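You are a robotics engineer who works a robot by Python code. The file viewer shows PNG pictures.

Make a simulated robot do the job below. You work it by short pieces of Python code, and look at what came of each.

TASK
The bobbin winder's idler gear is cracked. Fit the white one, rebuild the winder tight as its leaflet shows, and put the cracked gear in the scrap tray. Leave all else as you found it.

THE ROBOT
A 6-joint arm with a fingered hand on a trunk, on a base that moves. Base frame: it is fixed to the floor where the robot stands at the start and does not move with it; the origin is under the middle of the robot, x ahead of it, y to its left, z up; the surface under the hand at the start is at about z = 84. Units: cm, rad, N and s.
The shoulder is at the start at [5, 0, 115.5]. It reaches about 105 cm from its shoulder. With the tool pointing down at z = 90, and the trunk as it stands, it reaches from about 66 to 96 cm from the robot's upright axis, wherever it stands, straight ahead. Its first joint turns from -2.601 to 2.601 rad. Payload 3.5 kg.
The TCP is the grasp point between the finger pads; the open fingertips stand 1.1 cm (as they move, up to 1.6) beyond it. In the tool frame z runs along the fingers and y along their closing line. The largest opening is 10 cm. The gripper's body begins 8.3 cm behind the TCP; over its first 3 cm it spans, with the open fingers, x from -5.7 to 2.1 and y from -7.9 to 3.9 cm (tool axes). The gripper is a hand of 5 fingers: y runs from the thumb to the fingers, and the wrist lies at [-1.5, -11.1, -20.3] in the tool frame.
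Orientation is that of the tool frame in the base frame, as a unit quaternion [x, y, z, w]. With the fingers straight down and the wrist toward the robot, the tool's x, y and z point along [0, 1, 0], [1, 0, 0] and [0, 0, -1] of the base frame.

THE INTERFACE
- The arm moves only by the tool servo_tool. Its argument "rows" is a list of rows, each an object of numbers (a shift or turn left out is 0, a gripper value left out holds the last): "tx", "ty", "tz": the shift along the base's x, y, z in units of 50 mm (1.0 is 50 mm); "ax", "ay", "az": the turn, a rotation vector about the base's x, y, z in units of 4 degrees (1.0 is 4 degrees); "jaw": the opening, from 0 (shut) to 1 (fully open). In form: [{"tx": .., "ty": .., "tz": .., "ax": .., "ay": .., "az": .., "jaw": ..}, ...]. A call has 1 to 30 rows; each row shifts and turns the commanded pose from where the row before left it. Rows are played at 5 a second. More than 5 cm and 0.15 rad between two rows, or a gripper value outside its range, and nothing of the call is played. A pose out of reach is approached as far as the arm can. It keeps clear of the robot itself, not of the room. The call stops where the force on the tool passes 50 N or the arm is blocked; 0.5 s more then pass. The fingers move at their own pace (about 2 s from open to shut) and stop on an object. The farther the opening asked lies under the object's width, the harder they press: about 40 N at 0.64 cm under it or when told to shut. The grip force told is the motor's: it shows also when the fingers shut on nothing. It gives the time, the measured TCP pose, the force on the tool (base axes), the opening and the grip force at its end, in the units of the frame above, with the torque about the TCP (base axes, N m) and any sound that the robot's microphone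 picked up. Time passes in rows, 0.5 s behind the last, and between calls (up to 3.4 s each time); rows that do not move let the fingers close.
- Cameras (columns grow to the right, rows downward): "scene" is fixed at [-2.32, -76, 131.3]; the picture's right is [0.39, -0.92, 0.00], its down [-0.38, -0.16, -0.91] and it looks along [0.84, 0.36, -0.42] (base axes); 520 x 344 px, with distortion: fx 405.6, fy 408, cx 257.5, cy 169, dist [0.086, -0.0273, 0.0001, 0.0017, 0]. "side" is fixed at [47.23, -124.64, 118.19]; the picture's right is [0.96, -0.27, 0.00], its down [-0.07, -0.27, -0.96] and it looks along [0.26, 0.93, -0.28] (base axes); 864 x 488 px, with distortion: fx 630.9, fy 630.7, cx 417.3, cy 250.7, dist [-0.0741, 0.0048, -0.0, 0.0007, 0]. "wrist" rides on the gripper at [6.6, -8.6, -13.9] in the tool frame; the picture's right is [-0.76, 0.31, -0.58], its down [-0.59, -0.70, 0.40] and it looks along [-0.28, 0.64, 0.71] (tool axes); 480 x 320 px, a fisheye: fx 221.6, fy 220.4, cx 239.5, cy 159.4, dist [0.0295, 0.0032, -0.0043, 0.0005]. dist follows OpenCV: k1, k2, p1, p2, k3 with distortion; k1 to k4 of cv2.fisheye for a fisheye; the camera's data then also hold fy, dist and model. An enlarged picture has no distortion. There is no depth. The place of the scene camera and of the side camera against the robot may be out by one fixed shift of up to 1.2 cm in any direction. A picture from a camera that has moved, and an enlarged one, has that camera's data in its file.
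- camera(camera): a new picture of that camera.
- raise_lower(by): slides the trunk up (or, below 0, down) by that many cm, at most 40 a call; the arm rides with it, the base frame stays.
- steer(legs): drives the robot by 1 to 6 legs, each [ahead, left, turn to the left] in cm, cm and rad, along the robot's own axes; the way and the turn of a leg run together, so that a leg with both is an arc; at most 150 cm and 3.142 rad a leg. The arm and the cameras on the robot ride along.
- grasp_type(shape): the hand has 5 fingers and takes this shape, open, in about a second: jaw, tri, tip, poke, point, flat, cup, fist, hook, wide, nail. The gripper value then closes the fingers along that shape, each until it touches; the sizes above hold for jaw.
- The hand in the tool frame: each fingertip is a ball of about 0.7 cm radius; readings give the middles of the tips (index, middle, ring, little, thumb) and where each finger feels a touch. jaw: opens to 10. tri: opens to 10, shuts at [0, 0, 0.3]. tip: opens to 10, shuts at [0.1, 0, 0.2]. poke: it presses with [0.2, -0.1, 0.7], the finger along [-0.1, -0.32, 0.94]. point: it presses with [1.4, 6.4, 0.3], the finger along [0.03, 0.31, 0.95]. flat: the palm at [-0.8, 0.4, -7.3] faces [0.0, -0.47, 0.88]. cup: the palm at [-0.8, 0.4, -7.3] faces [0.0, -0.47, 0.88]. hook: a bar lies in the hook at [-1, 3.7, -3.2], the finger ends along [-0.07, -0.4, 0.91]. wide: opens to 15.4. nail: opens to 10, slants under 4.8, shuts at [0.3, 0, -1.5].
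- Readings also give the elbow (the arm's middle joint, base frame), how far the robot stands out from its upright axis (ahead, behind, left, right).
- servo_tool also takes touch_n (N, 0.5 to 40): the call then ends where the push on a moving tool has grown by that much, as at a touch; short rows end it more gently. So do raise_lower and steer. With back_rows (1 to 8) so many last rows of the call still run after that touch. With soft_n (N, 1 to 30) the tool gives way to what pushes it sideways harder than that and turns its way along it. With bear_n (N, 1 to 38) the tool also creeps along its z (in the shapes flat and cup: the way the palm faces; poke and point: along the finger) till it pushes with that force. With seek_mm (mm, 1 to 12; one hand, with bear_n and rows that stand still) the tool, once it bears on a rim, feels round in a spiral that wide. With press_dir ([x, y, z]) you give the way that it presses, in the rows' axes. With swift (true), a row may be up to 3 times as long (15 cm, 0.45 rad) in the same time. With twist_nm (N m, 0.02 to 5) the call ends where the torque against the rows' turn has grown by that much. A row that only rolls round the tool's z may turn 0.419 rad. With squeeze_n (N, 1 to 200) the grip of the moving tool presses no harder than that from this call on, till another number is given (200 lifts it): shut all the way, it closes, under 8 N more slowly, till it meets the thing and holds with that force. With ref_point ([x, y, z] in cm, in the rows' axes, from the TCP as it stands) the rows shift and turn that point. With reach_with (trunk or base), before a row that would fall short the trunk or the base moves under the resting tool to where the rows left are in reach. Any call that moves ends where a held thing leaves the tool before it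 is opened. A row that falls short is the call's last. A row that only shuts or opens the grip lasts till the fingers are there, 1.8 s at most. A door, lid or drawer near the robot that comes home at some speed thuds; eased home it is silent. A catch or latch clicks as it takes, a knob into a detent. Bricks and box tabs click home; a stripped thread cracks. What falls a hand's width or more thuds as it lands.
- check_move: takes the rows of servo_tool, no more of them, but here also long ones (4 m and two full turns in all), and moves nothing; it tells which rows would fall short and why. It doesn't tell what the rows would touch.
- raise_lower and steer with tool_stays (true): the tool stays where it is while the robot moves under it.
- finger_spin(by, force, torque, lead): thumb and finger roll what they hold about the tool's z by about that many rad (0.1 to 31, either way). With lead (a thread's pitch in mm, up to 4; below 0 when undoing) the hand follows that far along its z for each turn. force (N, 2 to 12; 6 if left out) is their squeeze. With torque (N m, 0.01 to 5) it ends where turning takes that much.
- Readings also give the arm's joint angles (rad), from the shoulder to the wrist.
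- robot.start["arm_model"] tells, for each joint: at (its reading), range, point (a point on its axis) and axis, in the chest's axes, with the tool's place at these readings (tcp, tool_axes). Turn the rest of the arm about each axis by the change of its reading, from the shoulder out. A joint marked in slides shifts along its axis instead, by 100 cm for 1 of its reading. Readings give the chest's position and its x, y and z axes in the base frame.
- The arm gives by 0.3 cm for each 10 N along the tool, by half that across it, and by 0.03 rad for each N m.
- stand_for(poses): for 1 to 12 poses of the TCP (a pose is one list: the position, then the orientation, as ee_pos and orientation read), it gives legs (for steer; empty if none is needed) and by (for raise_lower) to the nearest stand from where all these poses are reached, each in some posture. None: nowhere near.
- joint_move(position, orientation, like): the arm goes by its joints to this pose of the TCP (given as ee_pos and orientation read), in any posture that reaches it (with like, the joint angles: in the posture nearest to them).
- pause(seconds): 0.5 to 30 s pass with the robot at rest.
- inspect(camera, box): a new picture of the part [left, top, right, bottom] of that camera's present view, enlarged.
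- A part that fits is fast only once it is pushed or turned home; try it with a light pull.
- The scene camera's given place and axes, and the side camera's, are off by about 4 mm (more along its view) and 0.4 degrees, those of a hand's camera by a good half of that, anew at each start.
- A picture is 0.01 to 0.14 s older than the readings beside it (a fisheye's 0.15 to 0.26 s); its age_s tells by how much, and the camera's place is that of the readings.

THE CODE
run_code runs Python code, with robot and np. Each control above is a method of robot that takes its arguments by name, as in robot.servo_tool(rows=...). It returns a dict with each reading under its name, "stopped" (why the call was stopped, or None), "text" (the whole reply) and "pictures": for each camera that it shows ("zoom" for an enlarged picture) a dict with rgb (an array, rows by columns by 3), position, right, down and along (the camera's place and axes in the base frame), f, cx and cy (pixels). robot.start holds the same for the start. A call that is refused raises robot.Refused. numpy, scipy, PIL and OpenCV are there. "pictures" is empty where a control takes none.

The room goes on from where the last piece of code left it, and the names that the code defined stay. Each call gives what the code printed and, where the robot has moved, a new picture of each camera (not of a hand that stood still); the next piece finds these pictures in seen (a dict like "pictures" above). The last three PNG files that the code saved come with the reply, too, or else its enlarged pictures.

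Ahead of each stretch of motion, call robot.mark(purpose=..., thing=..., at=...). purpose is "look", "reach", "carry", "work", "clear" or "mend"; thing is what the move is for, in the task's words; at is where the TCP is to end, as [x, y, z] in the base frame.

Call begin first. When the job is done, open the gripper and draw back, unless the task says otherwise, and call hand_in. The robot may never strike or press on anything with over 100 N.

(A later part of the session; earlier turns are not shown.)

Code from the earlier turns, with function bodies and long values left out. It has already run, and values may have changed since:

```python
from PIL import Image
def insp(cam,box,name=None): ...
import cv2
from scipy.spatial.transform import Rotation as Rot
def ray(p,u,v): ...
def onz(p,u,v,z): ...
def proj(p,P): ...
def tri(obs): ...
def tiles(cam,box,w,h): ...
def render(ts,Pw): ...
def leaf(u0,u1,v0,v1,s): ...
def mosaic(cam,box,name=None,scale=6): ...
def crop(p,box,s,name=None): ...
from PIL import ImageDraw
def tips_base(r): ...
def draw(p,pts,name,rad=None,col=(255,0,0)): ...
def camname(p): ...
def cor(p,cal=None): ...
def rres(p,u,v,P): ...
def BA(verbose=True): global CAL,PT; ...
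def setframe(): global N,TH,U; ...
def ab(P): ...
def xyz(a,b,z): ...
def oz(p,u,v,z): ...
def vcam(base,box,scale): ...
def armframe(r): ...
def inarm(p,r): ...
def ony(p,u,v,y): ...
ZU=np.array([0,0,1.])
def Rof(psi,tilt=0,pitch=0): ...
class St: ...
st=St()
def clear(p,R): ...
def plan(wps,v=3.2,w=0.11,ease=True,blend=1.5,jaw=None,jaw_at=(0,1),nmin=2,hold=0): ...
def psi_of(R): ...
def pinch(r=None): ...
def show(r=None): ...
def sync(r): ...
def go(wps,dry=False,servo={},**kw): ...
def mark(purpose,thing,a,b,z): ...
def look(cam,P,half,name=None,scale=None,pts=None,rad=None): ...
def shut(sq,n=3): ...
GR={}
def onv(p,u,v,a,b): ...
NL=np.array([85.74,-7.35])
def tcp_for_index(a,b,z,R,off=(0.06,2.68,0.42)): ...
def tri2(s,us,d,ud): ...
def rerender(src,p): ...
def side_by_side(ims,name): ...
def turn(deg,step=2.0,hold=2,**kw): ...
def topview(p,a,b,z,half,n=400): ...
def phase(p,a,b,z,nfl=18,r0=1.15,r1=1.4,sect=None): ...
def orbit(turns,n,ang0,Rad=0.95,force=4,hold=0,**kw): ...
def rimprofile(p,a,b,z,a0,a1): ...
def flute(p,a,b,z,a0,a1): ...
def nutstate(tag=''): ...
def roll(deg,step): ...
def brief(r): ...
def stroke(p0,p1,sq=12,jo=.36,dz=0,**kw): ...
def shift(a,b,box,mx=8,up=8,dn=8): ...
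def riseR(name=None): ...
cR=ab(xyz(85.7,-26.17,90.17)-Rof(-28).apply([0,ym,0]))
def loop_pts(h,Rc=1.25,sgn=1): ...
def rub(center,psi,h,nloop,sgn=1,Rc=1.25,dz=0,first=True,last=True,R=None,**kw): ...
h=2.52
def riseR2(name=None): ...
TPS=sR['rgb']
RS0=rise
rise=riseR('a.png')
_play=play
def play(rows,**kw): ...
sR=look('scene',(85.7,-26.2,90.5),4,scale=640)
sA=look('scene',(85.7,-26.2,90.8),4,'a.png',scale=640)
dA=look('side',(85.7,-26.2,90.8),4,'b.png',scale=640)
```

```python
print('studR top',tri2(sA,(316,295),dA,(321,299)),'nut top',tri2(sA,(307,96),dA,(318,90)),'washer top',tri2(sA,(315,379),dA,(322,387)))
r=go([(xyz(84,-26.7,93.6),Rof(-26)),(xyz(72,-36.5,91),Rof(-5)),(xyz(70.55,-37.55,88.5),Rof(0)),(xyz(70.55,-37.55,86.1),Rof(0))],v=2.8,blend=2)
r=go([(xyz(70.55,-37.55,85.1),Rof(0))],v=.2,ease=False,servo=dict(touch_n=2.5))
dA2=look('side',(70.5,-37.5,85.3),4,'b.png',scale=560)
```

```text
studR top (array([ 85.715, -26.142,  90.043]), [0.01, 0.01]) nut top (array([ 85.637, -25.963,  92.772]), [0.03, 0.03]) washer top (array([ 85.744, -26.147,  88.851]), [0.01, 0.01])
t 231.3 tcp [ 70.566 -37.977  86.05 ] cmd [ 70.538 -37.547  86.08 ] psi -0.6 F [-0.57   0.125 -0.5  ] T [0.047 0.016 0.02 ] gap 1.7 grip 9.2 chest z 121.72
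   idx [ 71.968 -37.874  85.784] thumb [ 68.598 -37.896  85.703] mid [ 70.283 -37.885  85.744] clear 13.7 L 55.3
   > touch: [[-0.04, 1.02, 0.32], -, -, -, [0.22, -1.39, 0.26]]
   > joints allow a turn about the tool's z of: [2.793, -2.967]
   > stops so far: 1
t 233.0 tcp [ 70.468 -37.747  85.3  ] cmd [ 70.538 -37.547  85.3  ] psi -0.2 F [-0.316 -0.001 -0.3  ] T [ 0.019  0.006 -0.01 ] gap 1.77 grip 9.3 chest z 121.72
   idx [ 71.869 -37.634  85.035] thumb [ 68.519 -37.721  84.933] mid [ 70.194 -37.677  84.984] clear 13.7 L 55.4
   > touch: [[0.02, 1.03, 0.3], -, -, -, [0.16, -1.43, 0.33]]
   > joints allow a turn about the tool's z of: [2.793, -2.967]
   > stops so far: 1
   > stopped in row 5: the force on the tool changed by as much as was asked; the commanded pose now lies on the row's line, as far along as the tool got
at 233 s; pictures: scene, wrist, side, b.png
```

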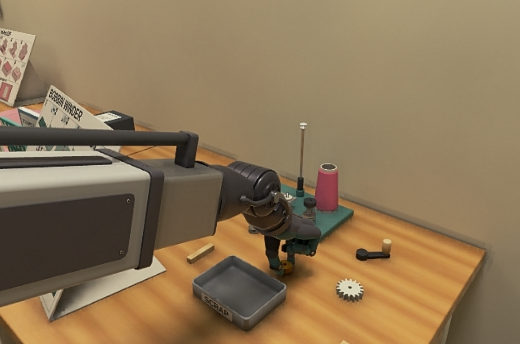

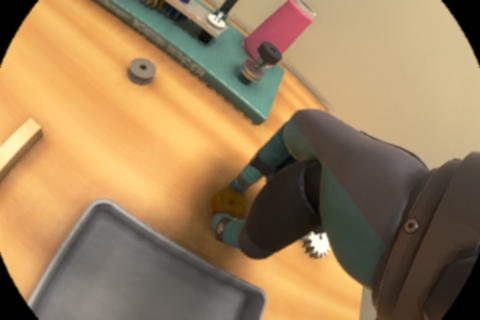

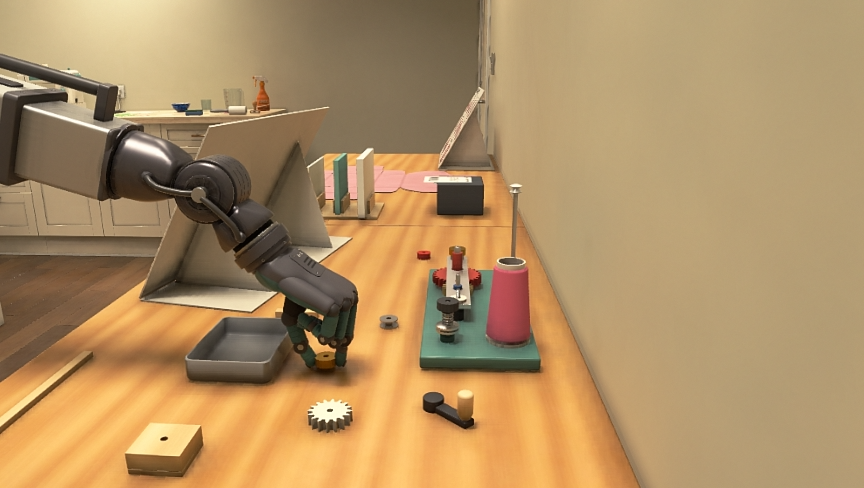

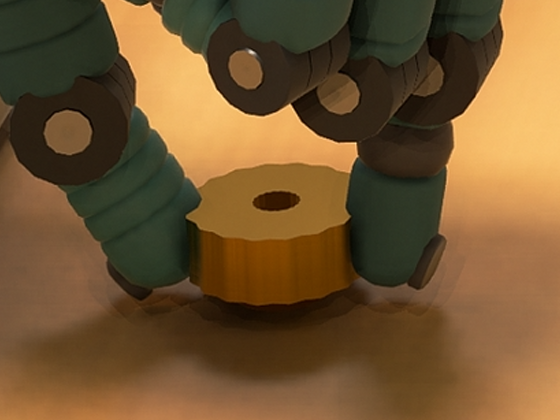

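```python
def seg(a,b,r,n=7): return [(np.array(a)*(1-t)+np.array(b)*t,r) for t in np.linspace(0,1,n)]
def handpts(hh):
    return (seg((-1.0,3.2,-3.4),(-.8,-1.2,-3.1),.85)+seg((-2.8,2.4,-3.7),(-2.35,-1.65,-4.1),.85)+seg((-4.4,1.3,-4.3),(-3.3,-1.55,-4.85),.85)
      +seg((0,-hh,.3),(0,-hh-.85,-1.5),.85,4)+seg((.25,-hh-.85,-1.5),(-.25,-hh-.85,-1.5),.85,3)+seg((0,-hh-.85,-1.5),(0,-4.2,-4.5),.95,5)+seg((0,hh,.4),(0,hh+.6,-3),.75,5))
def cyl_d(P,a,b,r,ztop):
    q=ab(P); dr=np.hypot(q[0]-a,q[1]-b)-r; dz=q[2]-ztop
    return max(dr,dz) if min(dr,dz)<0 else np.hypot(dr,dz)
OBST={'stub':[(85.69,-12.7,.72,91.05),(85.69,-12.7,.46,92.0)],'spindle':[(85.72,-21.5,.32,90.55)],'mast':[(92.75,-24.7,.7,103.6)],'cone':[(91.75,-32.35,2.3,95.9)],'tens':[(84.4,-32.95,1.4,91.0)],'studR':[(85.72,-26.15,.3,90.05)],'studL':[(85.74,-7.35,.3,90.05)]}
def hclear(p,R,hh=2.6,skip=()):
    best=(99,'')
    for q,rad in handpts(hh):
        P=p+R.apply(q)
        for k,cs in OBST.items():
            if k in skip: continue
            for c in cs:
                d=cyl_d(P,*c)-rad
                if d<best[0]: best=(round(float(d),2),k)
    return best
PV=np.array([0,0,.32])
def pinchpose(a,b,z,psi,tilt=0,pitch=0):
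    R=Rof(psi,tilt,pitch); return xyz(a,b,z)-R.apply(PV),R
for psi in range(15,125,10):
    out=[]
    for tau in range(-45,30,5):
        p,R=pinchpose(*NL,89.75,psi,tau); c,L=clear(p,R); hc=hclear(p,R,skip=('studL',))[0]
        if c>=2.3 and L<=80.6 and hc>.15: out.append('%d(c%.1f L%.1f h%.1f)'%(tau,c,L,hc))
    print(psi,out)
```

```text
15 []
25 ['20(c2.9 L77.2 h0.5)']
35 ['15(c2.8 L78.4 h1.1)', '20(c3.8 L79.1 h0.7)', '25(c4.8 L79.7 h0.4)']
45 ['10(c2.7 L79.4 h1.6)', '15(c3.6 L80.3 h1.4)']
55 ['5(c2.5 L80.0 h1.3)']
65 ['0(c2.4 L80.4 h0.9)']
75 ['-5(c2.4 L80.5 h0.7)']
85 ['-10(c2.6 L80.6 h0.4)']
95 ['-25(c2.5 L77.4 h0.3)', '-20(c2.7 L79.0 h0.3)']
105 []
115 []
at 233 s; pictures: none, as the robot has not moved
```

```python
def tauL(psi): return float(np.interp(psi,[25,30,45,55,65,75,85,92,95],[21,19,11,5.5,0,-6,-12,-18,-21]))
def poseL(psi,z=89.75,c=None):
    c=NL if c is None else c
    return pinchpose(c[0],c[1],z,psi,tauL(psi))
mark('clear','right thumb nut',70.5,-37.5,89)
r=play([dict(jaw=.38)],quiet=True)
pL,RL=poseL(30)
mark('reach','left thumb nut',*ab(pL))
r=go([(st.p+[0,0,4],st.R),(xyz(76,-27,96),Rof(15,8)),(pL+xyz(-.5,-1,6),RL),(pL+[0,0,4],RL),(pL+[0,0,2],RL)],v=3.2,blend=2)
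def gridview(p,a,b,z,half=2.4,n=480,marks=(),step=.5):
    im=Image.fromarray(topview(p,a,b,z,half,n)); d=ImageDraw.Draw(im); s=(n-1)/(2*half)
    for (ma,mb,rad,col) in marks:
        x=(half-(mb-b))*s;y=(half-(ma-a))*s
        d.line([x-5,y,x+5,y],fill=col);d.line([x,y-5,x,y+5],fill=col)
        if rad: d.ellipse([x-rad*s,y-rad*s,x+rad*s,y+rad*s],outline=col)
    return np.asarray(im)
wL=look('wrist',(*NL,90.5),3.5,'c.png',scale=1.2)
m=ab(pinch())
side_by_side([gridview(wL,*NL,90.2,marks=[(*NL,1.3,(0,255,0)),(m[0],m[1],0,(255,0,0))])],'a.png')
dL=look('side',(*NL,90.8),4,'b.png',scale=640,pts=tips_base(r)[[0,4]],rad=.7)
```

```text
t 239.5 tcp [85.812 -7.629 92.02 ] cmd [85.784 -7.42  92.05 ] psi 29.6 F [ 0.507 -0.252  0.2  ] T [ 0.016 -0.016  0.   ] gap 3.42 grip 0.1 chest z 121.72
   idx [87.963 -6.192 91.663] thumb [83.456 -8.887 91.693] mid [85.71  -7.54  91.678] clear 3.2 L 77.5
   > joints allow a turn about the tool's z of: [1.222, -0.524]
   > stops so far: 1
at 239 s; pictures: scene, wrist, side, c.png, a.png, b.png
```

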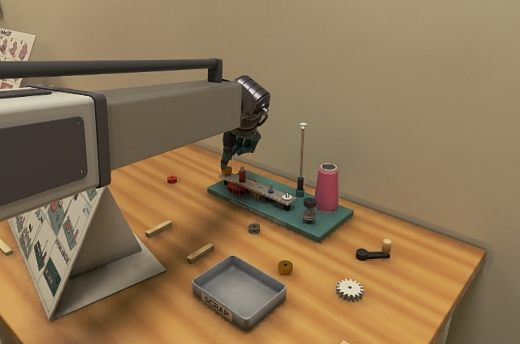

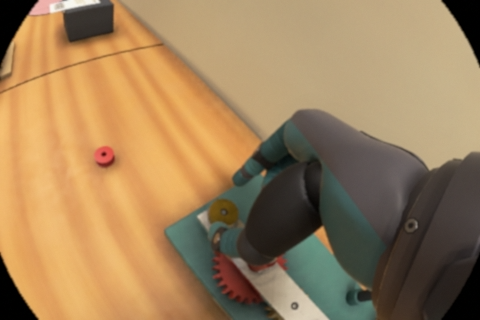

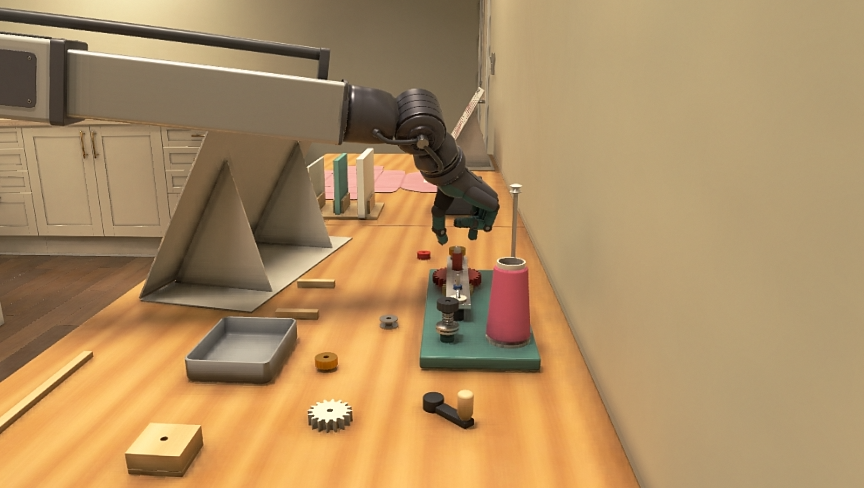

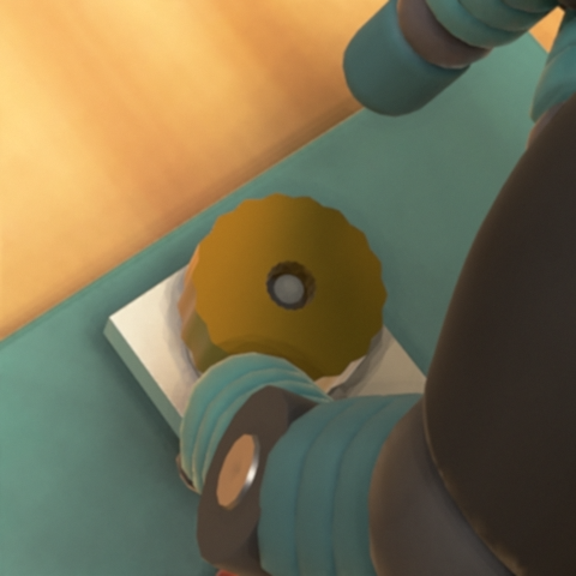

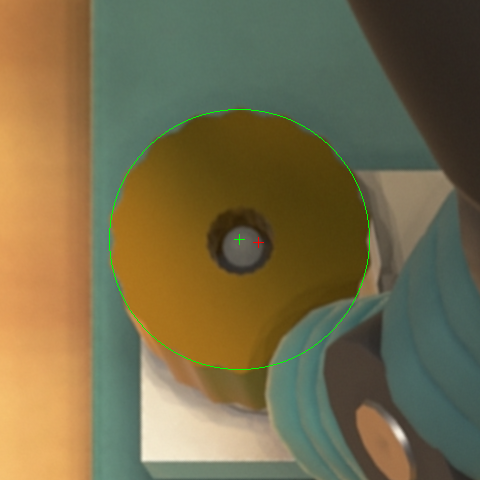

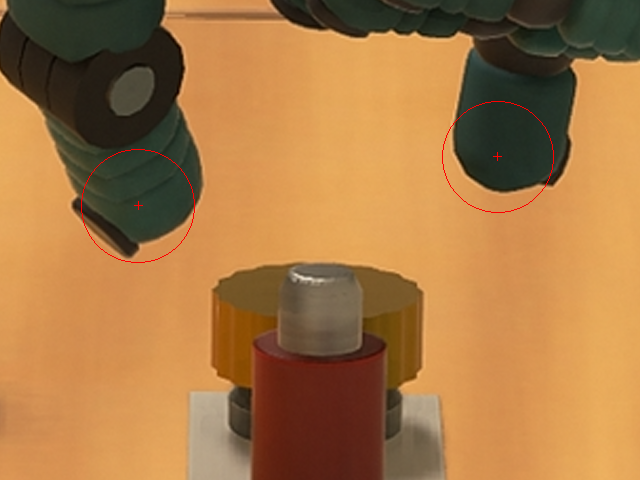

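```python
cL=np.array([85.71,-7.21]); zL=89.62
def arcL(p0,p1,z,step=8.0,c=None):
    c=cL if c is None else c
    n=int(np.ceil(abs(p1-p0)/step*1.2)); rows=[]; p,R=st.p,st.R; worst=[9,0]
    for ps in np.linspace(p0,p1,n+1)[1:]:
        q,Q=poseL(ps,z,c); d=(q-p)/5; a=np.degrees((Q*R.inv()).as_rotvec())/4; p,R=q,Q
        rows.append(dict(tx=float(d[0]),ty=float(d[1]),tz=float(d[2]),ax=float(a[0]),ay=float(a[1]),az=float(a[2])))
        cc,L=clear(q,Q); worst=[min(worst[0],cc),max(worst[1],L)]
    assert worst[0]>1.6 and worst[1]<80.9,worst
    return rows
r=go([poseL(30,zL,cL)],v=1.0)
print(robot.check_move(rows=arcL(30,90,zL,6))['text'].split('\n')[0])
r=shut(30,3)
print(r['fingertips'][0],r['fingertips'][4])
```

```text
t 241.0 tcp [86.014 -7.413 89.94 ] cmd [85.752 -7.325 89.9  ] psi 29.6 F [1.138 0.066 0.2  ] T [-0.01   0.028  0.02 ] gap 3.42 grip 0.1 chest z 121.72
   idx [88.165 -5.976 89.583] thumb [83.658 -8.672 89.613] mid [85.911 -7.324 89.598] clear 3.1 L 78.1
   > joints allow a turn about the tool's z of: [1.222, -0.349]
   > stops so far: 1
every row is in reach
t 243.3 tcp [85.831 -7.591 90.01 ] cmd [85.752 -7.325 89.9  ] psi 29.5 F [-1.828 -2.408 -0.2  ] T [-0.025 -0.019 -0.04 ] gap 1.7 grip 30.2 chest z 121.72
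   idx [86.982 -6.781 89.795] thumb [84.292 -8.343 89.768] mid [85.637 -7.562 89.781] clear 3.2 L 77.8
   > mean force: [-0.9, -0.28, 0.05]
   > touch: [[0.07, 1.13, 0.28], -, -, -, [0.01, -1.33, 0.27]]
   > joints allow a turn about the tool's z of: [1.222, -0.349]
   > stops so far: 1
[0.06, 1.4, 0.25] [0.02, -1.71, 0.26]
at 243 s; pictures: scene, wrist, side
```

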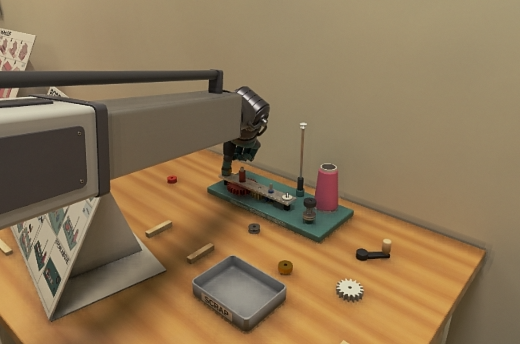

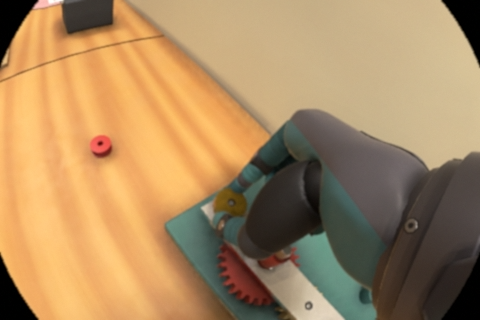

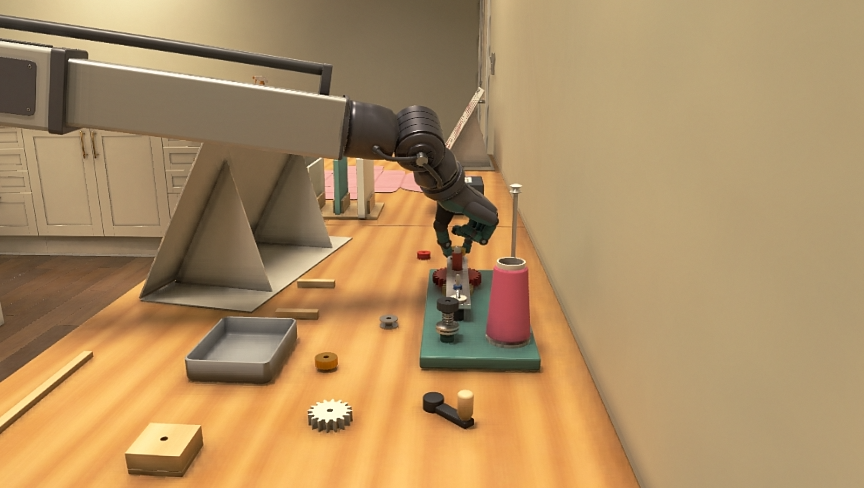

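```python
mark('work','left thumb nut',*ab(poseL(90,zL,cL)[0]))
def nutL_state(name=None,z=90.2):
    w=look('wrist',(*NL,z),3.2,scale=1.2); g=gridview(w,*NL,z,half=2.0,n=360,marks=[(*NL,1.3,(0,255,0))]); return w,g
G=[nutL_state()[1]]
r=play(arcL(30,60,zL,4),twist_nm=.8,quiet=True);brief(r); G.append(nutL_state()[1])
if not r['stopped']:
    r=play(arcL(60,90,zL,4),twist_nm=.8);brief(r); G.append(nutL_state()[1])
side_by_side(G,'a.png')
sL=look('scene',(*NL,90.5),4,'b.png',scale=640)
```

```text
t 245.5 psi 59 F [-6.2  4.1 -1.8] Tz -0.14 gap 1.38 grip 30.2 idx [0.09, 1.28, 0.24] th [0.36, -1.66, 0.25] z 89.98 []
t 247.8 tcp [85.204 -7.232 90.09 ] cmd [85.61  -7.215 89.95 ] psi 89.9 F [-9.175  1.558 -1.6  ] T [0.07  0.013 0.11 ] gap 0.16 grip 30.0 chest z 121.78
   idx [85.087 -6.621 89.998] thumb [84.307 -7.2   89.989] mid [84.697 -6.911 89.994] clear 2.4 L 79.1
   > joints allow a turn about the tool's z of: [1.047, -0.175]
   > stops so far: 1
t 247.8 psi 90 F [-9.2  1.6 -1.6] Tz 0.11 gap 0.16 grip 30.0 idx [0.14, 0.61, 0.06] th [0.89, 0.03, -0.15] z 90.09 []
at 248 s; pictures: scene, wrist, side, a.png, b.png
```

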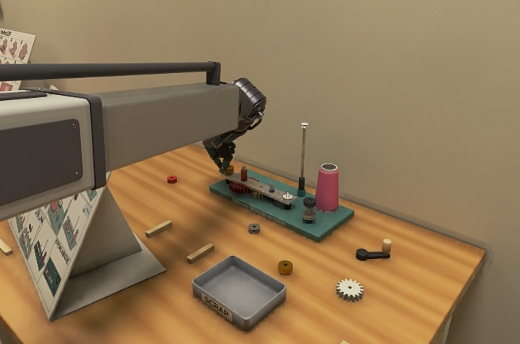

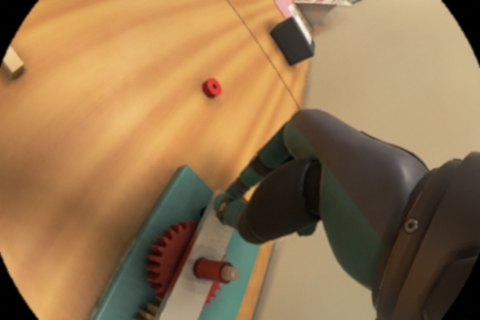

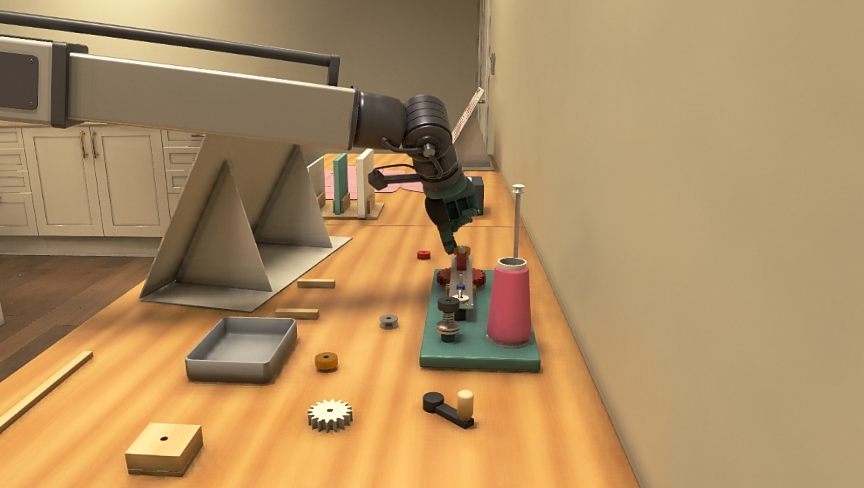

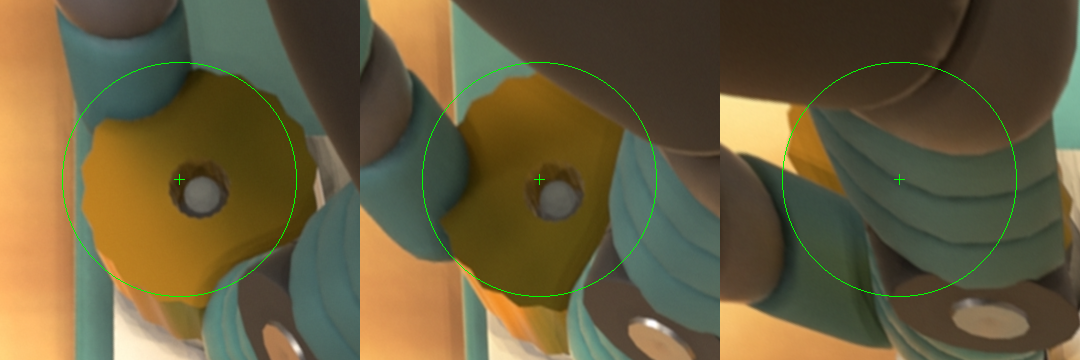

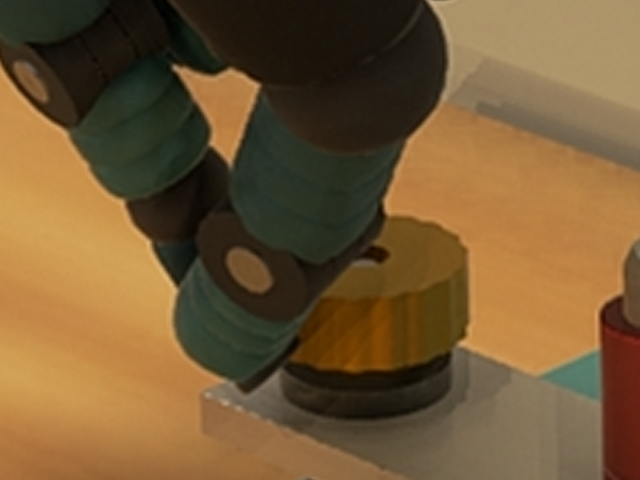

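```python
mark('mend','left thumb nut',85.8,-7.6,94)
r=go([(st.p+xyz(-1.0,0,.2),st.R),(st.p+xyz(-1.0,0,3),st.R),(xyz(85.7,-7.5,94.2),Rof(62))],v=1.3,w=.1,blend=.5)
r=robot.grasp_type(shape='tri'); st.r=r; st.jaw=1.0; show(r); print(r['fingertips'])
MS3=mosaic('scene',[200,115,360,245],'a.png',scale=7)
MD3=mosaic('side',[405,175,550,380],'b.png',scale=5)
```

```text
t 248.4 tcp [85.32  -7.013 90.1  ] cmd [85.32  -7.013 90.1  ] psi 90.1 F [-2.03   2.588 -0.8  ] T [0.032 0.    0.08 ] gap 0.0 grip 29.6 chest z 121.71
   idx [85.151 -6.593 89.929] thumb [84.299 -6.825 89.922] mid [84.725 -6.709 89.925] clear 2.3 L 79.2
   > joints allow a turn about the tool's z of: [1.047, -0.175]
   > stops so far: 1
   > stopped in row 1: the held thing left the tool; the commanded pose is now the measured one
t 249.3 tcp [85.184 -7.017 90.13 ] cmd [85.32  -7.013 90.1  ] psi 90.1 F [-1.018  2.401  0.7  ] T [-0.013  0.038 -0.06 ] gap 9.67 grip 0.1 chest z 121.71
   idx [84.492 -1.808 89.876] thumb [ 85.192 -11.785  89.544] mid [84.842 -6.796 89.71 ] clear 2.2 L 79.0
   > touch: [-, -, -, -, [-0.31, -5.36, 0.88]]
   > stops so far: 1
[[0.73, 5.21, 0.07], [-0.84, 5.21, 0.55], [-2.31, -1.75, -4.5], [-3.25, -1.6, -5.11], [0.16, -4.77, 0.55]]
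at 250 s; pictures: scene, wrist, side, a.png, b.png
```

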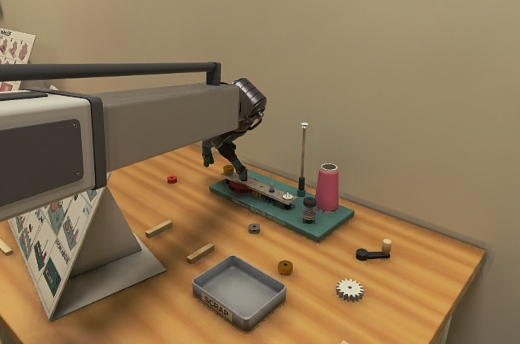

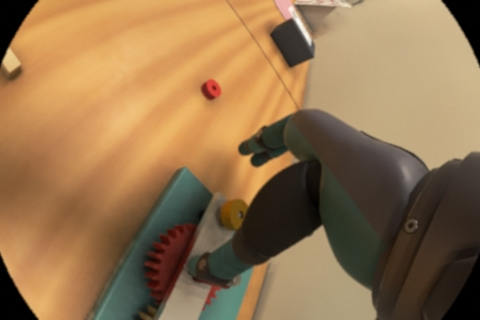

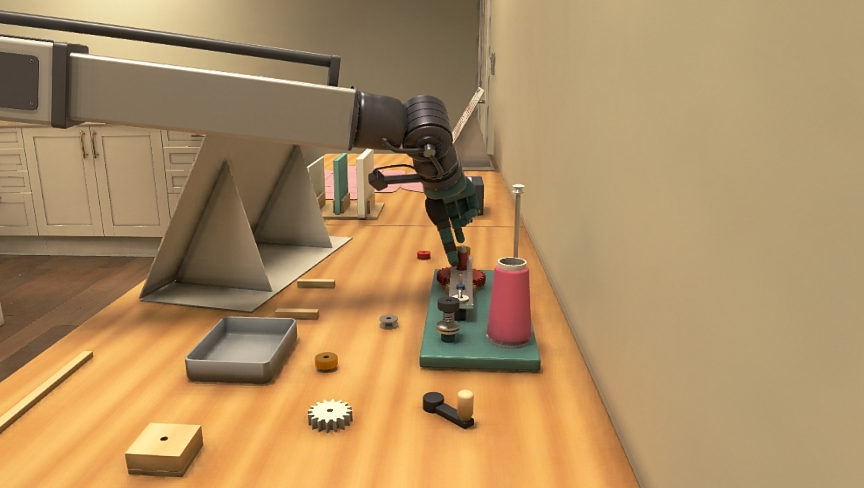

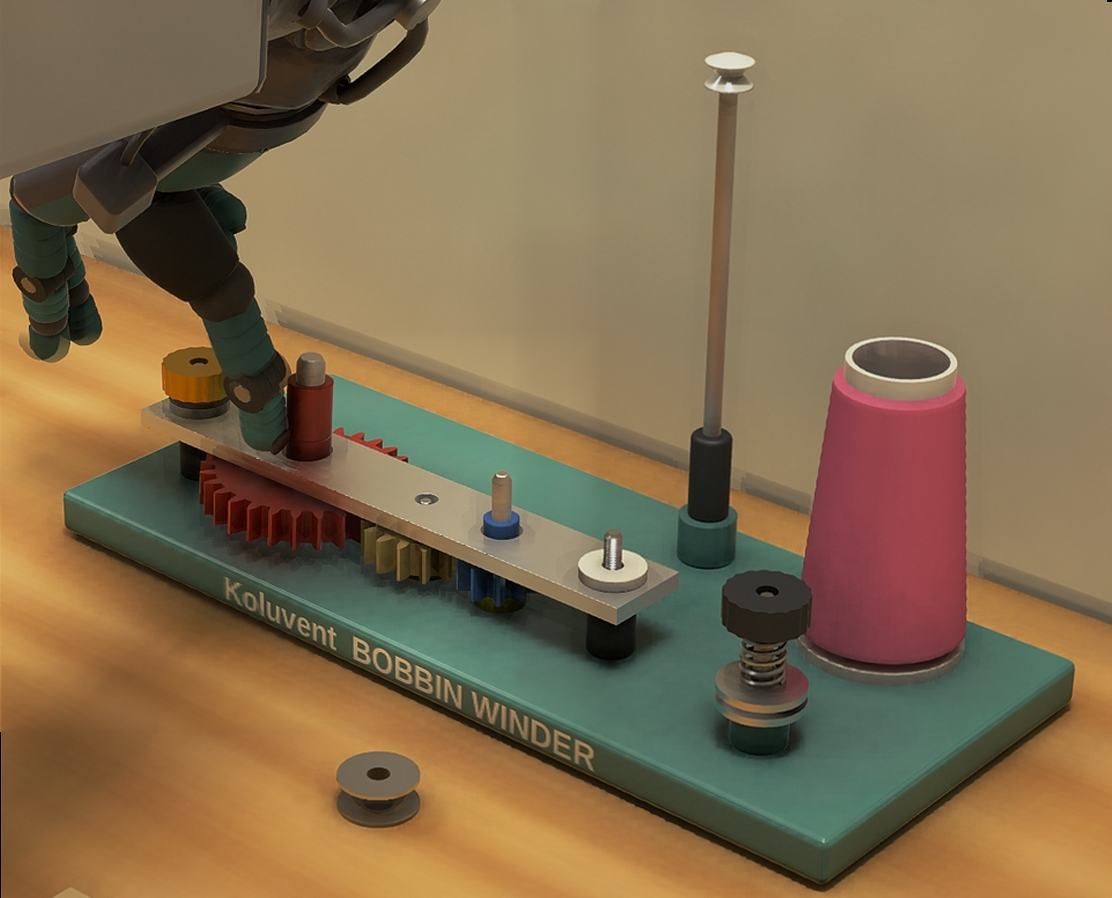

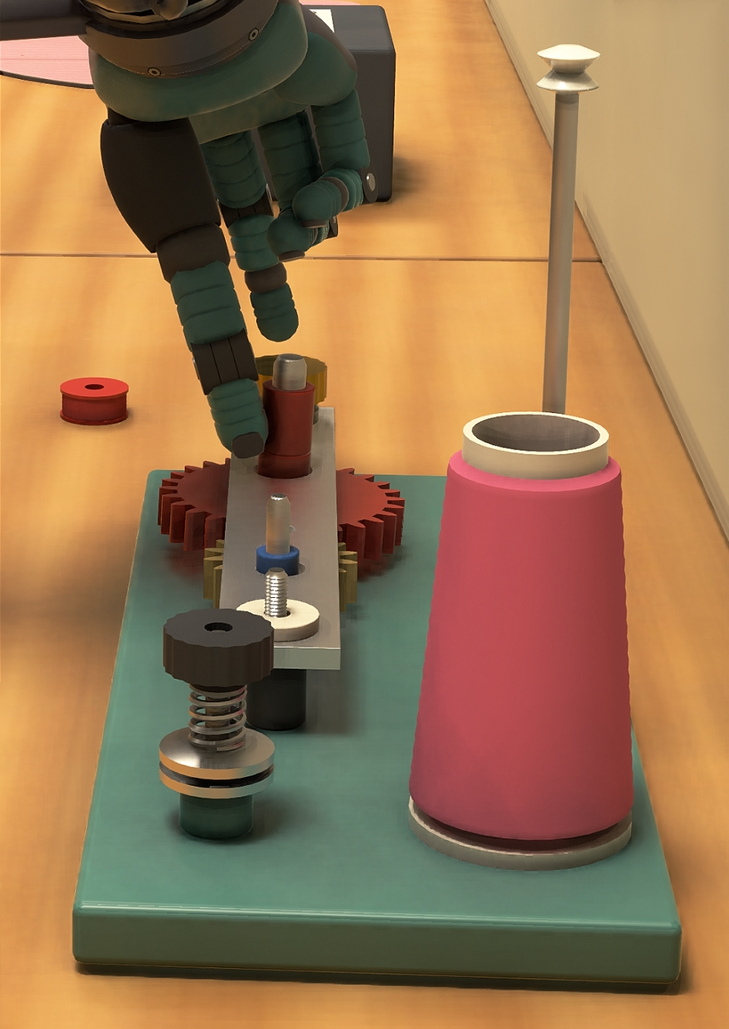

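```python
_go=go
def go(wps,ok=False,**kw):
    r=_go(wps,**kw)
    if r is not None and r['stopped'] and not ok: raise RuntimeError('stopped: '+str(r['stopped']))
    return r
def measure_winder(pairs):
    out={}
    for k,(s,us,d,ud) in pairs.items(): out[k],e=tri2(s,us,d,ud); print(k,out[k],e)
    return out
Wn=measure_winder(dict(studR=(MS3,(612,535),MD3,(276,572)),spindle=(MS3,(502,475),MD3,(279,498)),stub=(MS3,(311,358),MD3,(290,358)),mast=(MS3,(730,63),MD3,(569,54)),tens=(MS3,(766,592),MD3,(218,627)),cone=(MS3,(901,359),MD3,(535,433)),bob=(MS3,(378,773),MD3,(0,0))))
print('nutL',oz(MS3,198,361,90.19),'pin',oz(MS3,427,499,88.44))
r=go([(st.p+xyz(-.6,.3,.3),st.R),(st.p+xyz(-.6,.3,3.2),st.R),(xyz(86.4,-7.3,93.6),Rof(60,3))],v=1.3,w=.1,blend=.4,jaw=.42,jaw_at=(.35,1),hold=2)
print(r['fingertips'])
sL=look('scene',(86.4,-7.3,91.5),4.5,'b.png',scale=640)
dL=look('side',(86.4,-7.3,91.5),4.5,'a.png',scale=640)
wL=look('wrist',(86.4,-7.3,91.5),4,'c.png',scale=1.2)
```

```text
studR [ 85.973 -26.06   89.949] [0.02, 0.02]
spindle [ 86.101 -21.49   90.482] [0.0, 0.0]
stub [ 86.489 -12.756  91.957] [0.04, 0.04]
mast [ 93.069 -24.798 103.407] [0.04, 0.04]
tens [ 84.502 -32.829  90.964] [0.01, 0.01]
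cone [ 91.872 -32.424  95.836] [0.01, 0.01]
bob [ 74.301 -29.279  98.085] [8.63, 8.63]
nutL [86.474 -7.279 90.19 ] pin [ 86.256 -18.169  88.44 ]
t 253.2 tcp [86.501 -7.45  94.   ] cmd [86.412 -7.28  93.6  ] psi 59.8 F [ 0.129 -1.012  0.3  ] T [ 0.022 -0.035  0.01 ] gap 3.93 grip 0.0 chest z 121.71
   idx [86.948 -4.91  93.748] thumb [85.281 -9.506 93.825] mid [86.114 -7.208 93.786] clear 3.6 L 80.4
   > mean force: [-0.18, -0.08, 0.01]
   > joints allow a turn about the tool's z of: [1.571, 0.0]
   > stops so far: 1
[[0.88, 2.42, 0.29], [-0.95, 2.37, 0.27], [-2.35, -1.71, -4.16], [-3.36, -1.59, -5.02], [0.01, -2.39, 0.18]]
at 253 s; pictures: scene, wrist, side, b.png, a.png, c.png
```

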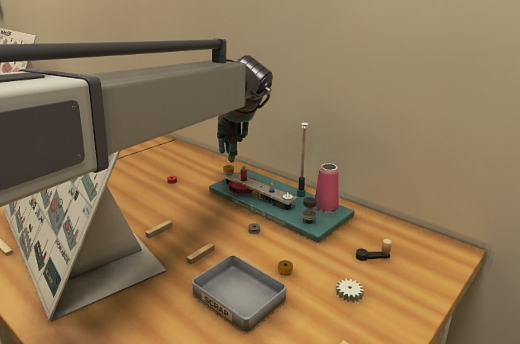

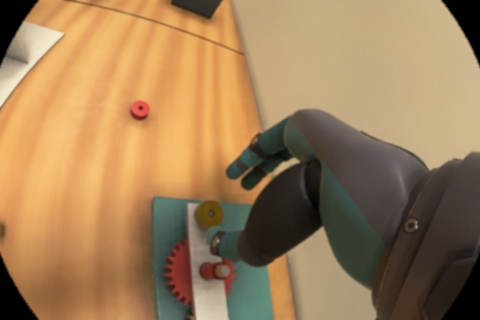

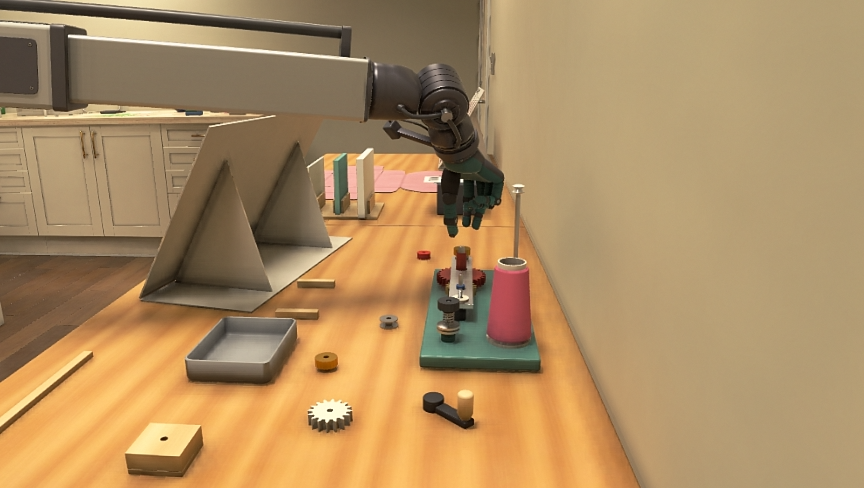

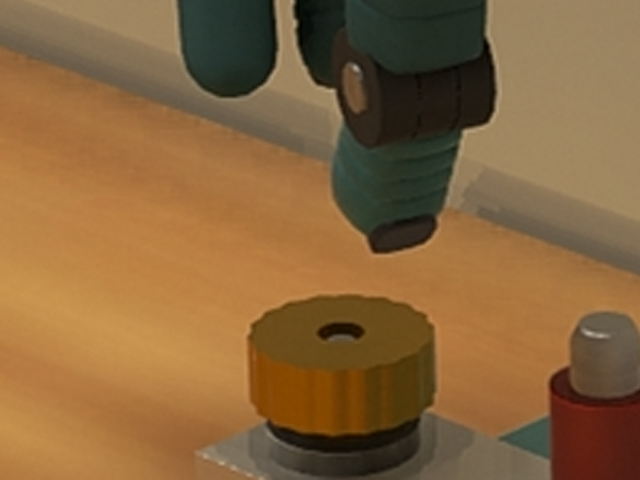

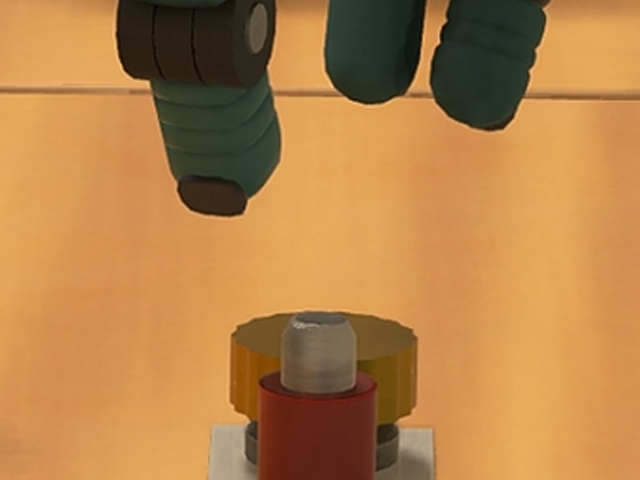

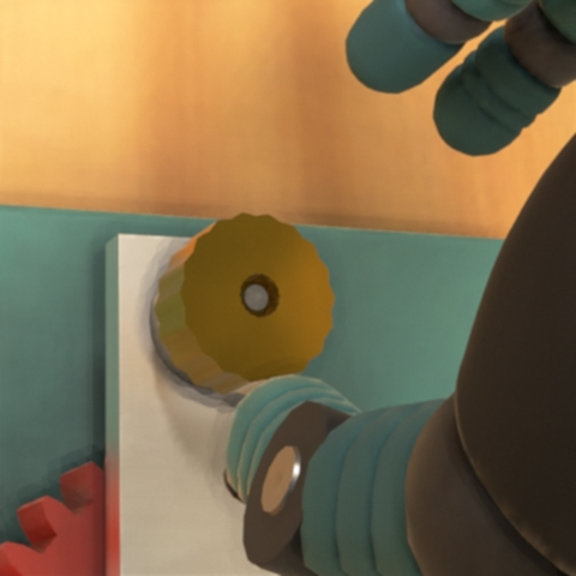

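```python
T=tips_base(st.r)
print('idx cam',tri2(sL,(228,48),dL,(372,55)),'read',ab(T[0]))
print('nut by wrist',oz(wL,260,295,90.19),'nut fixed',oz(sL,341,332,90.19),oz(dL,324,338,90.19))
print('tcp read',ab(st.r['ee_pos']),'cmd',ab(st.p))
for c in [(86.47,-7.28),(85.7,-7.3),(85.2,-7.4)]:
    print(c)
    for psi in range(35,95,10):
        out=[]
        for tau in range(-18,20,3):
            p,R=pinchpose(*c,89.72,psi,tau); cc,L=clear(p,R)
            if cc>=1.9 and L<=80.7: out.append('%d(c%.1f L%.1f)'%(tau,cc,L))
        print('  ',psi,out)
```

```text
idx cam (array([87.114, -4.558, 93.609]), [0.02, 0.02]) read [86.948 -4.91  93.748]
nut by wrist [86.372 -7.351 90.19 ] nut fixed [86.46  -7.328 90.19 ] [86.461 -7.386 90.19 ]
tcp read [86.501 -7.45  94.   ] cmd [86.412 -7.28  93.6  ]
(86.47, -7.28)
   35 ['12(c2.3 L78.7)', '15(c2.9 L79.1)', '18(c3.5 L79.5)']
   45 ['6(c2.0 L79.3)', '9(c2.6 L79.9)', '12(c3.1 L80.4)']
   55 ['3(c2.2 L80.2)']
   65 ['-3(c2.0 L80.3)']
   75 ['-9(c2.0 L80.0)']
   85 ['-18(c2.0 L78.7)', '-15(c2.2 L79.7)', '-12(c2.5 L80.6)']
(85.7, -7.3)
   35 ['12(c2.1 L78.0)', '15(c2.8 L78.4)', '18(c3.4 L78.7)']
   45 ['9(c2.4 L79.1)', '12(c3.0 L79.7)', '15(c3.6 L80.2)']
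   55 ['3(c2.1 L79.5)', '6(c2.6 L80.2)']
   65 ['-3(c1.9 L79.5)', '0(c2.4 L80.3)']
   75 ['-6(c2.2 L80.2)']
   85 ['-15(c2.1 L78.9)', '-12(c2.3 L79.9)']
(85.2, -7.4)
   35 ['12(c2.1 L77.5)', '15(c2.7 L77.8)', '18(c3.4 L78.2)']
   45 ['9(c2.4 L78.6)', '12(c3.0 L79.1)', '15(c3.6 L79.7)', '18(c4.1 L80.2)']
   55 ['3(c2.1 L79.0)', '6(c2.6 L79.7)', '9(c3.1 L80.4)']
   65 ['0(c2.3 L79.8)', '3(c2.8 L80.6)']
   75 ['-6(c2.2 L79.7)', '-3(c2.6 L80.6)']
   85 ['-15(c2.1 L78.4)', '-12(c2.3 L79.4)', '-9(c2.6 L80.4)']
at 253 s; pictures: none, as the robot has not moved
```

```python
def tauL(psi): return float(np.interp(psi,[25,30,42,45,55,65,75,80,85,92],[20,17,11,9.3,3.5,-2.5,-8.5,-11.5,-15,-20]))
NL=np.array([86.46,-7.33]); cL=np.array([86.32,-7.33]); zL=89.47
OBST['stub']=[(86.35,-12.7,.72,91.05),(86.35,-12.7,.46,92.0)];OBST['studL']=[(*NL,.3,90.05)]
pL,RL=poseL(42,zL,cL)
mark('reach','left thumb nut',*ab(pL))
r=go([(pL+[0,0,2],RL),(pL,RL)],v=1.2,w=.09,blend=.5)
r=shut(28,3);print(r['fingertips'])
G=[nutL_state()[1]]
sL=look('scene',(*NL,90.3),4,'b.png',scale=640)
side_by_side(G,'a.png')
```

```text
t 255.1 tcp [86.299 -7.697 90.18 ] cmd [86.333 -7.359 89.8  ] psi 41.8 F [0.093 0.664 0.1  ] T [0.   0.   0.03] gap 4.08 grip 0.0 chest z 121.71
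   idx [87.764 -5.118 89.97 ] thumb [84.12  -9.551 89.924] mid [85.942 -7.334 89.947] clear 2.9 L 79.3
   > joints allow a turn about the tool's z of: [1.222, -0.175]
   > stops so far: 1
t 257.0 tcp [86.258 -7.669 90.16 ] cmd [86.333 -7.359 89.8  ] psi 41.8 F [-0.793  0.789  0.5  ] T [-0.003 -0.022 -0.02 ] gap 1.7 grip 18.8 chest z 121.71
   idx [86.876 -5.854 89.927] thumb [85.024 -8.539 89.896] mid [85.95  -7.196 89.911] clear 2.8 L 79.3
   > mean force: [-0.03, 0.23, 0.11]
   > touch: [[0.75, 1.35, 0.26], [-0.76, 1.23, 0.47], -, -, [-0.12, -1.01, 0.16]]
   > joints allow a turn about the tool's z of: [1.222, -0.175]
   > stops so far: 1
[[0.88, 1.67, 0.41], [-0.8, 1.68, 0.38], [-2.24, -1.83, -4.72], [-3.13, -1.78, -5.7], [0.12, -1.5, 0.29]]
at 257 s; pictures: scene, wrist, side, b.png, a.png
```

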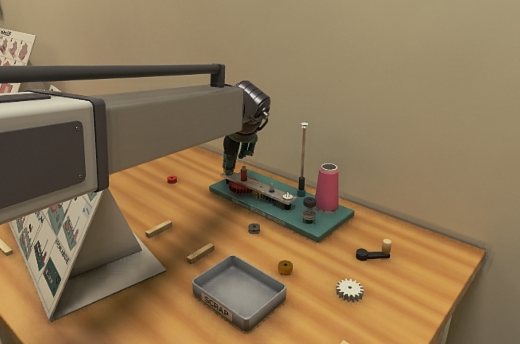

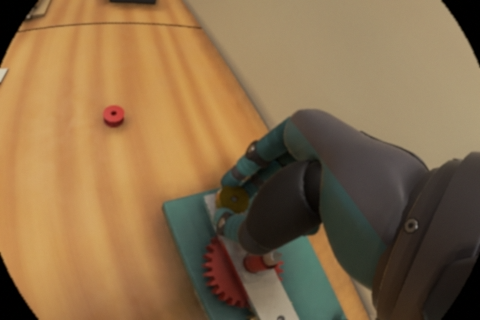

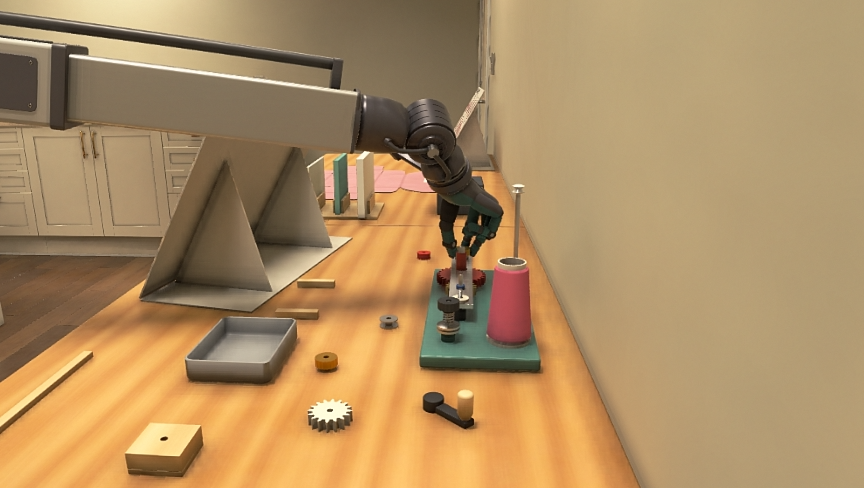

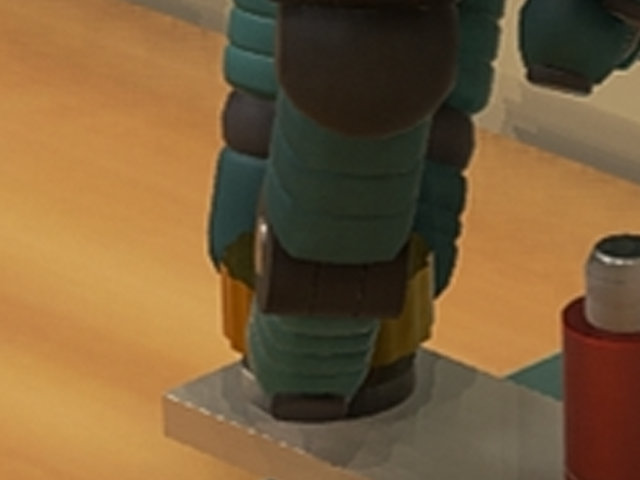

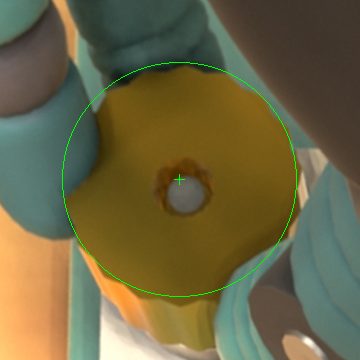

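```python
def setpivot(pv):
    global PV,cL,zL
    PV=np.array(pv,float); q=ab(st.p+st.R.apply(PV)); cL=q[:2]; zL=q[2]
def brief3(r):
    f=r['fingertips']; print('t %.1f psi %.0f F'%(r['time'],psi_of(Rot.from_quat(r['orientation']))),ab(r['force']).round(1),'Tz',r['wrist_torque'][2],'grip',r['grip_force'],'idx',f[0],'mid',f[1],'th',f[4],'z',r['ee_pos'][2],[l for l in r['text'].split('\n') if l.startswith(('heard','stopped'))])
setpivot([0,.22,.32]); print(cL,zL)
mark('work','left thumb nut',*ab(poseL(80,zL,cL)[0]))
G=[nutL_state()[1]]
for p0,p1 in [(42,54),(54,66),(66,79)]:
    r=play(arcL(p0,p1,zL,4),twist_nm=.8,quiet=True);brief3(r); G.append(nutL_state()[1])
    if r['stopped'] or np.hypot(*r['force'][:2])>8 or abs(r['fingertips'][4][0])>.75: break
side_by_side(G,'a.png')
```

```text
[86.456 -7.166] 89.48579586818603
t 258.3 psi 53 F [ 0.1 -3.4  0.3] Tz -0.03 grip 28.0 idx [0.82, 1.71, 0.46] mid [-1.17, 1.46, 0.32] th [0.12, -1.5, 0.29] z 90.17 []
t 259.5 psi 65 F [ 1.1 -5.8  0.9] Tz -0.13 grip 28.4 idx [0.82, 1.71, 0.46] mid [-1.09, 1.38, 0.29] th [0.12, -1.5, 0.29] z 89.98 []
t 260.8 psi 78 F [ 0.9 -5.8 -0.8] Tz -0.23 grip 27.9 idx [0.82, 1.71, 0.46] mid [-1.09, 1.38, 0.29] th [0.19, -1.32, 0.22] z 89.89 []
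at 261 s; pictures: scene, wrist, side, a.png
```

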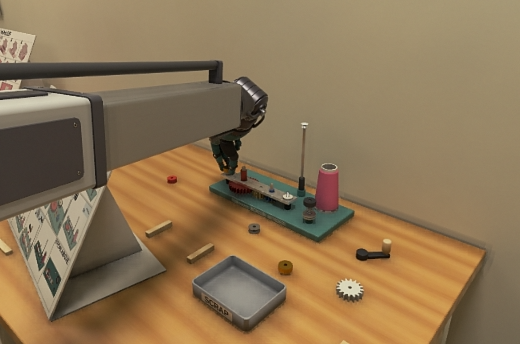

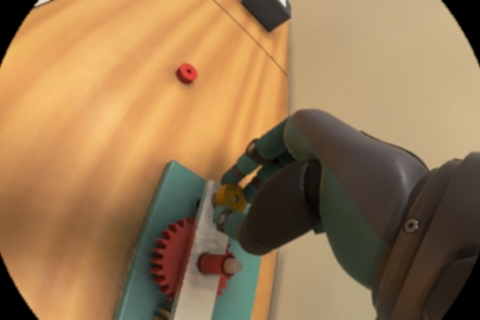

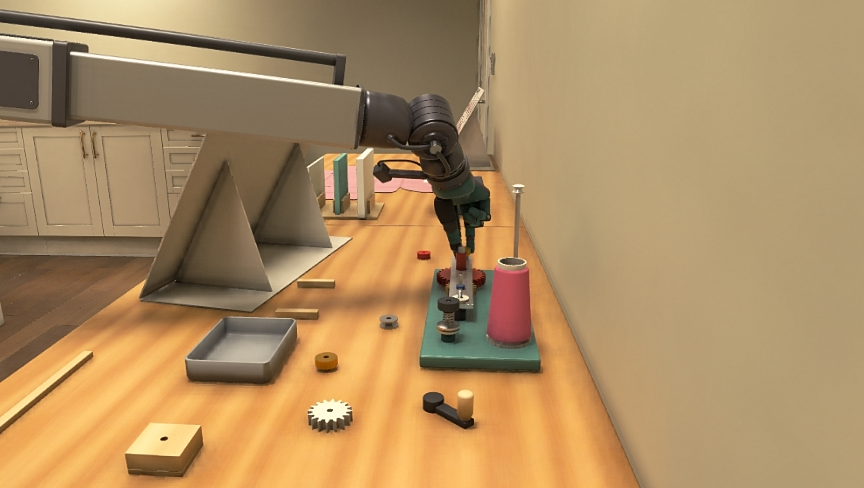

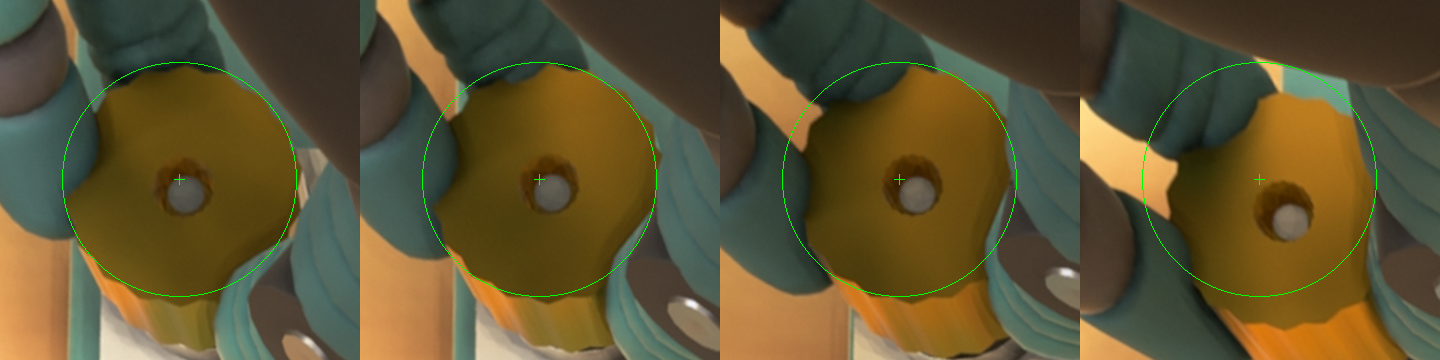

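```python
show()
cs=[(183,185),(189,184),(193,184),(204,210)]
strips=[]
for g,(cx,cy) in zip(G,cs):
    th=np.radians(np.arange(0,360,.25)); rr=np.linspace(95,135,80)
    X=(cx-rr[:,None]*np.sin(th)).astype(np.float32); Y=(cy-rr[:,None]*np.cos(th)).astype(np.float32)
    im=cv2.remap(g,X,Y,cv2.INTER_CUBIC).copy(); im[:6,::80]=255; strips.append(im)
Image.fromarray(np.vstack(strips)).save('a.png')
sL=look('scene',(*NL,90.3),3.5,'b.png',scale=640)
dL=look('side',(*NL,90.3),3.5,'c.png',scale=640)
```

```text
t 260.8 tcp [86.492 -7.643 89.89 ] cmd [86.333 -7.359 89.8  ] psi 78.4 F [ 0.9   -5.816 -0.8  ] T [ 0.047  0.111 -0.23 ] gap 1.58 grip 27.9 chest z 121.81
   idx [86.131 -5.822 89.289] thumb [86.085 -8.906 89.634] mid [86.108 -7.364 89.461] clear 2.3 L 80.0
   > touch: [[0.63, 1.35, 0.38], [-0.76, 1.15, 0.22], -, -, [0.05, -0.94, 0.2]]
   > joints allow a turn about the tool's z of: [2.269, -0.175]
   > stops so far: 1
at 261 s; pictures: a.png, b.png, c.png
```

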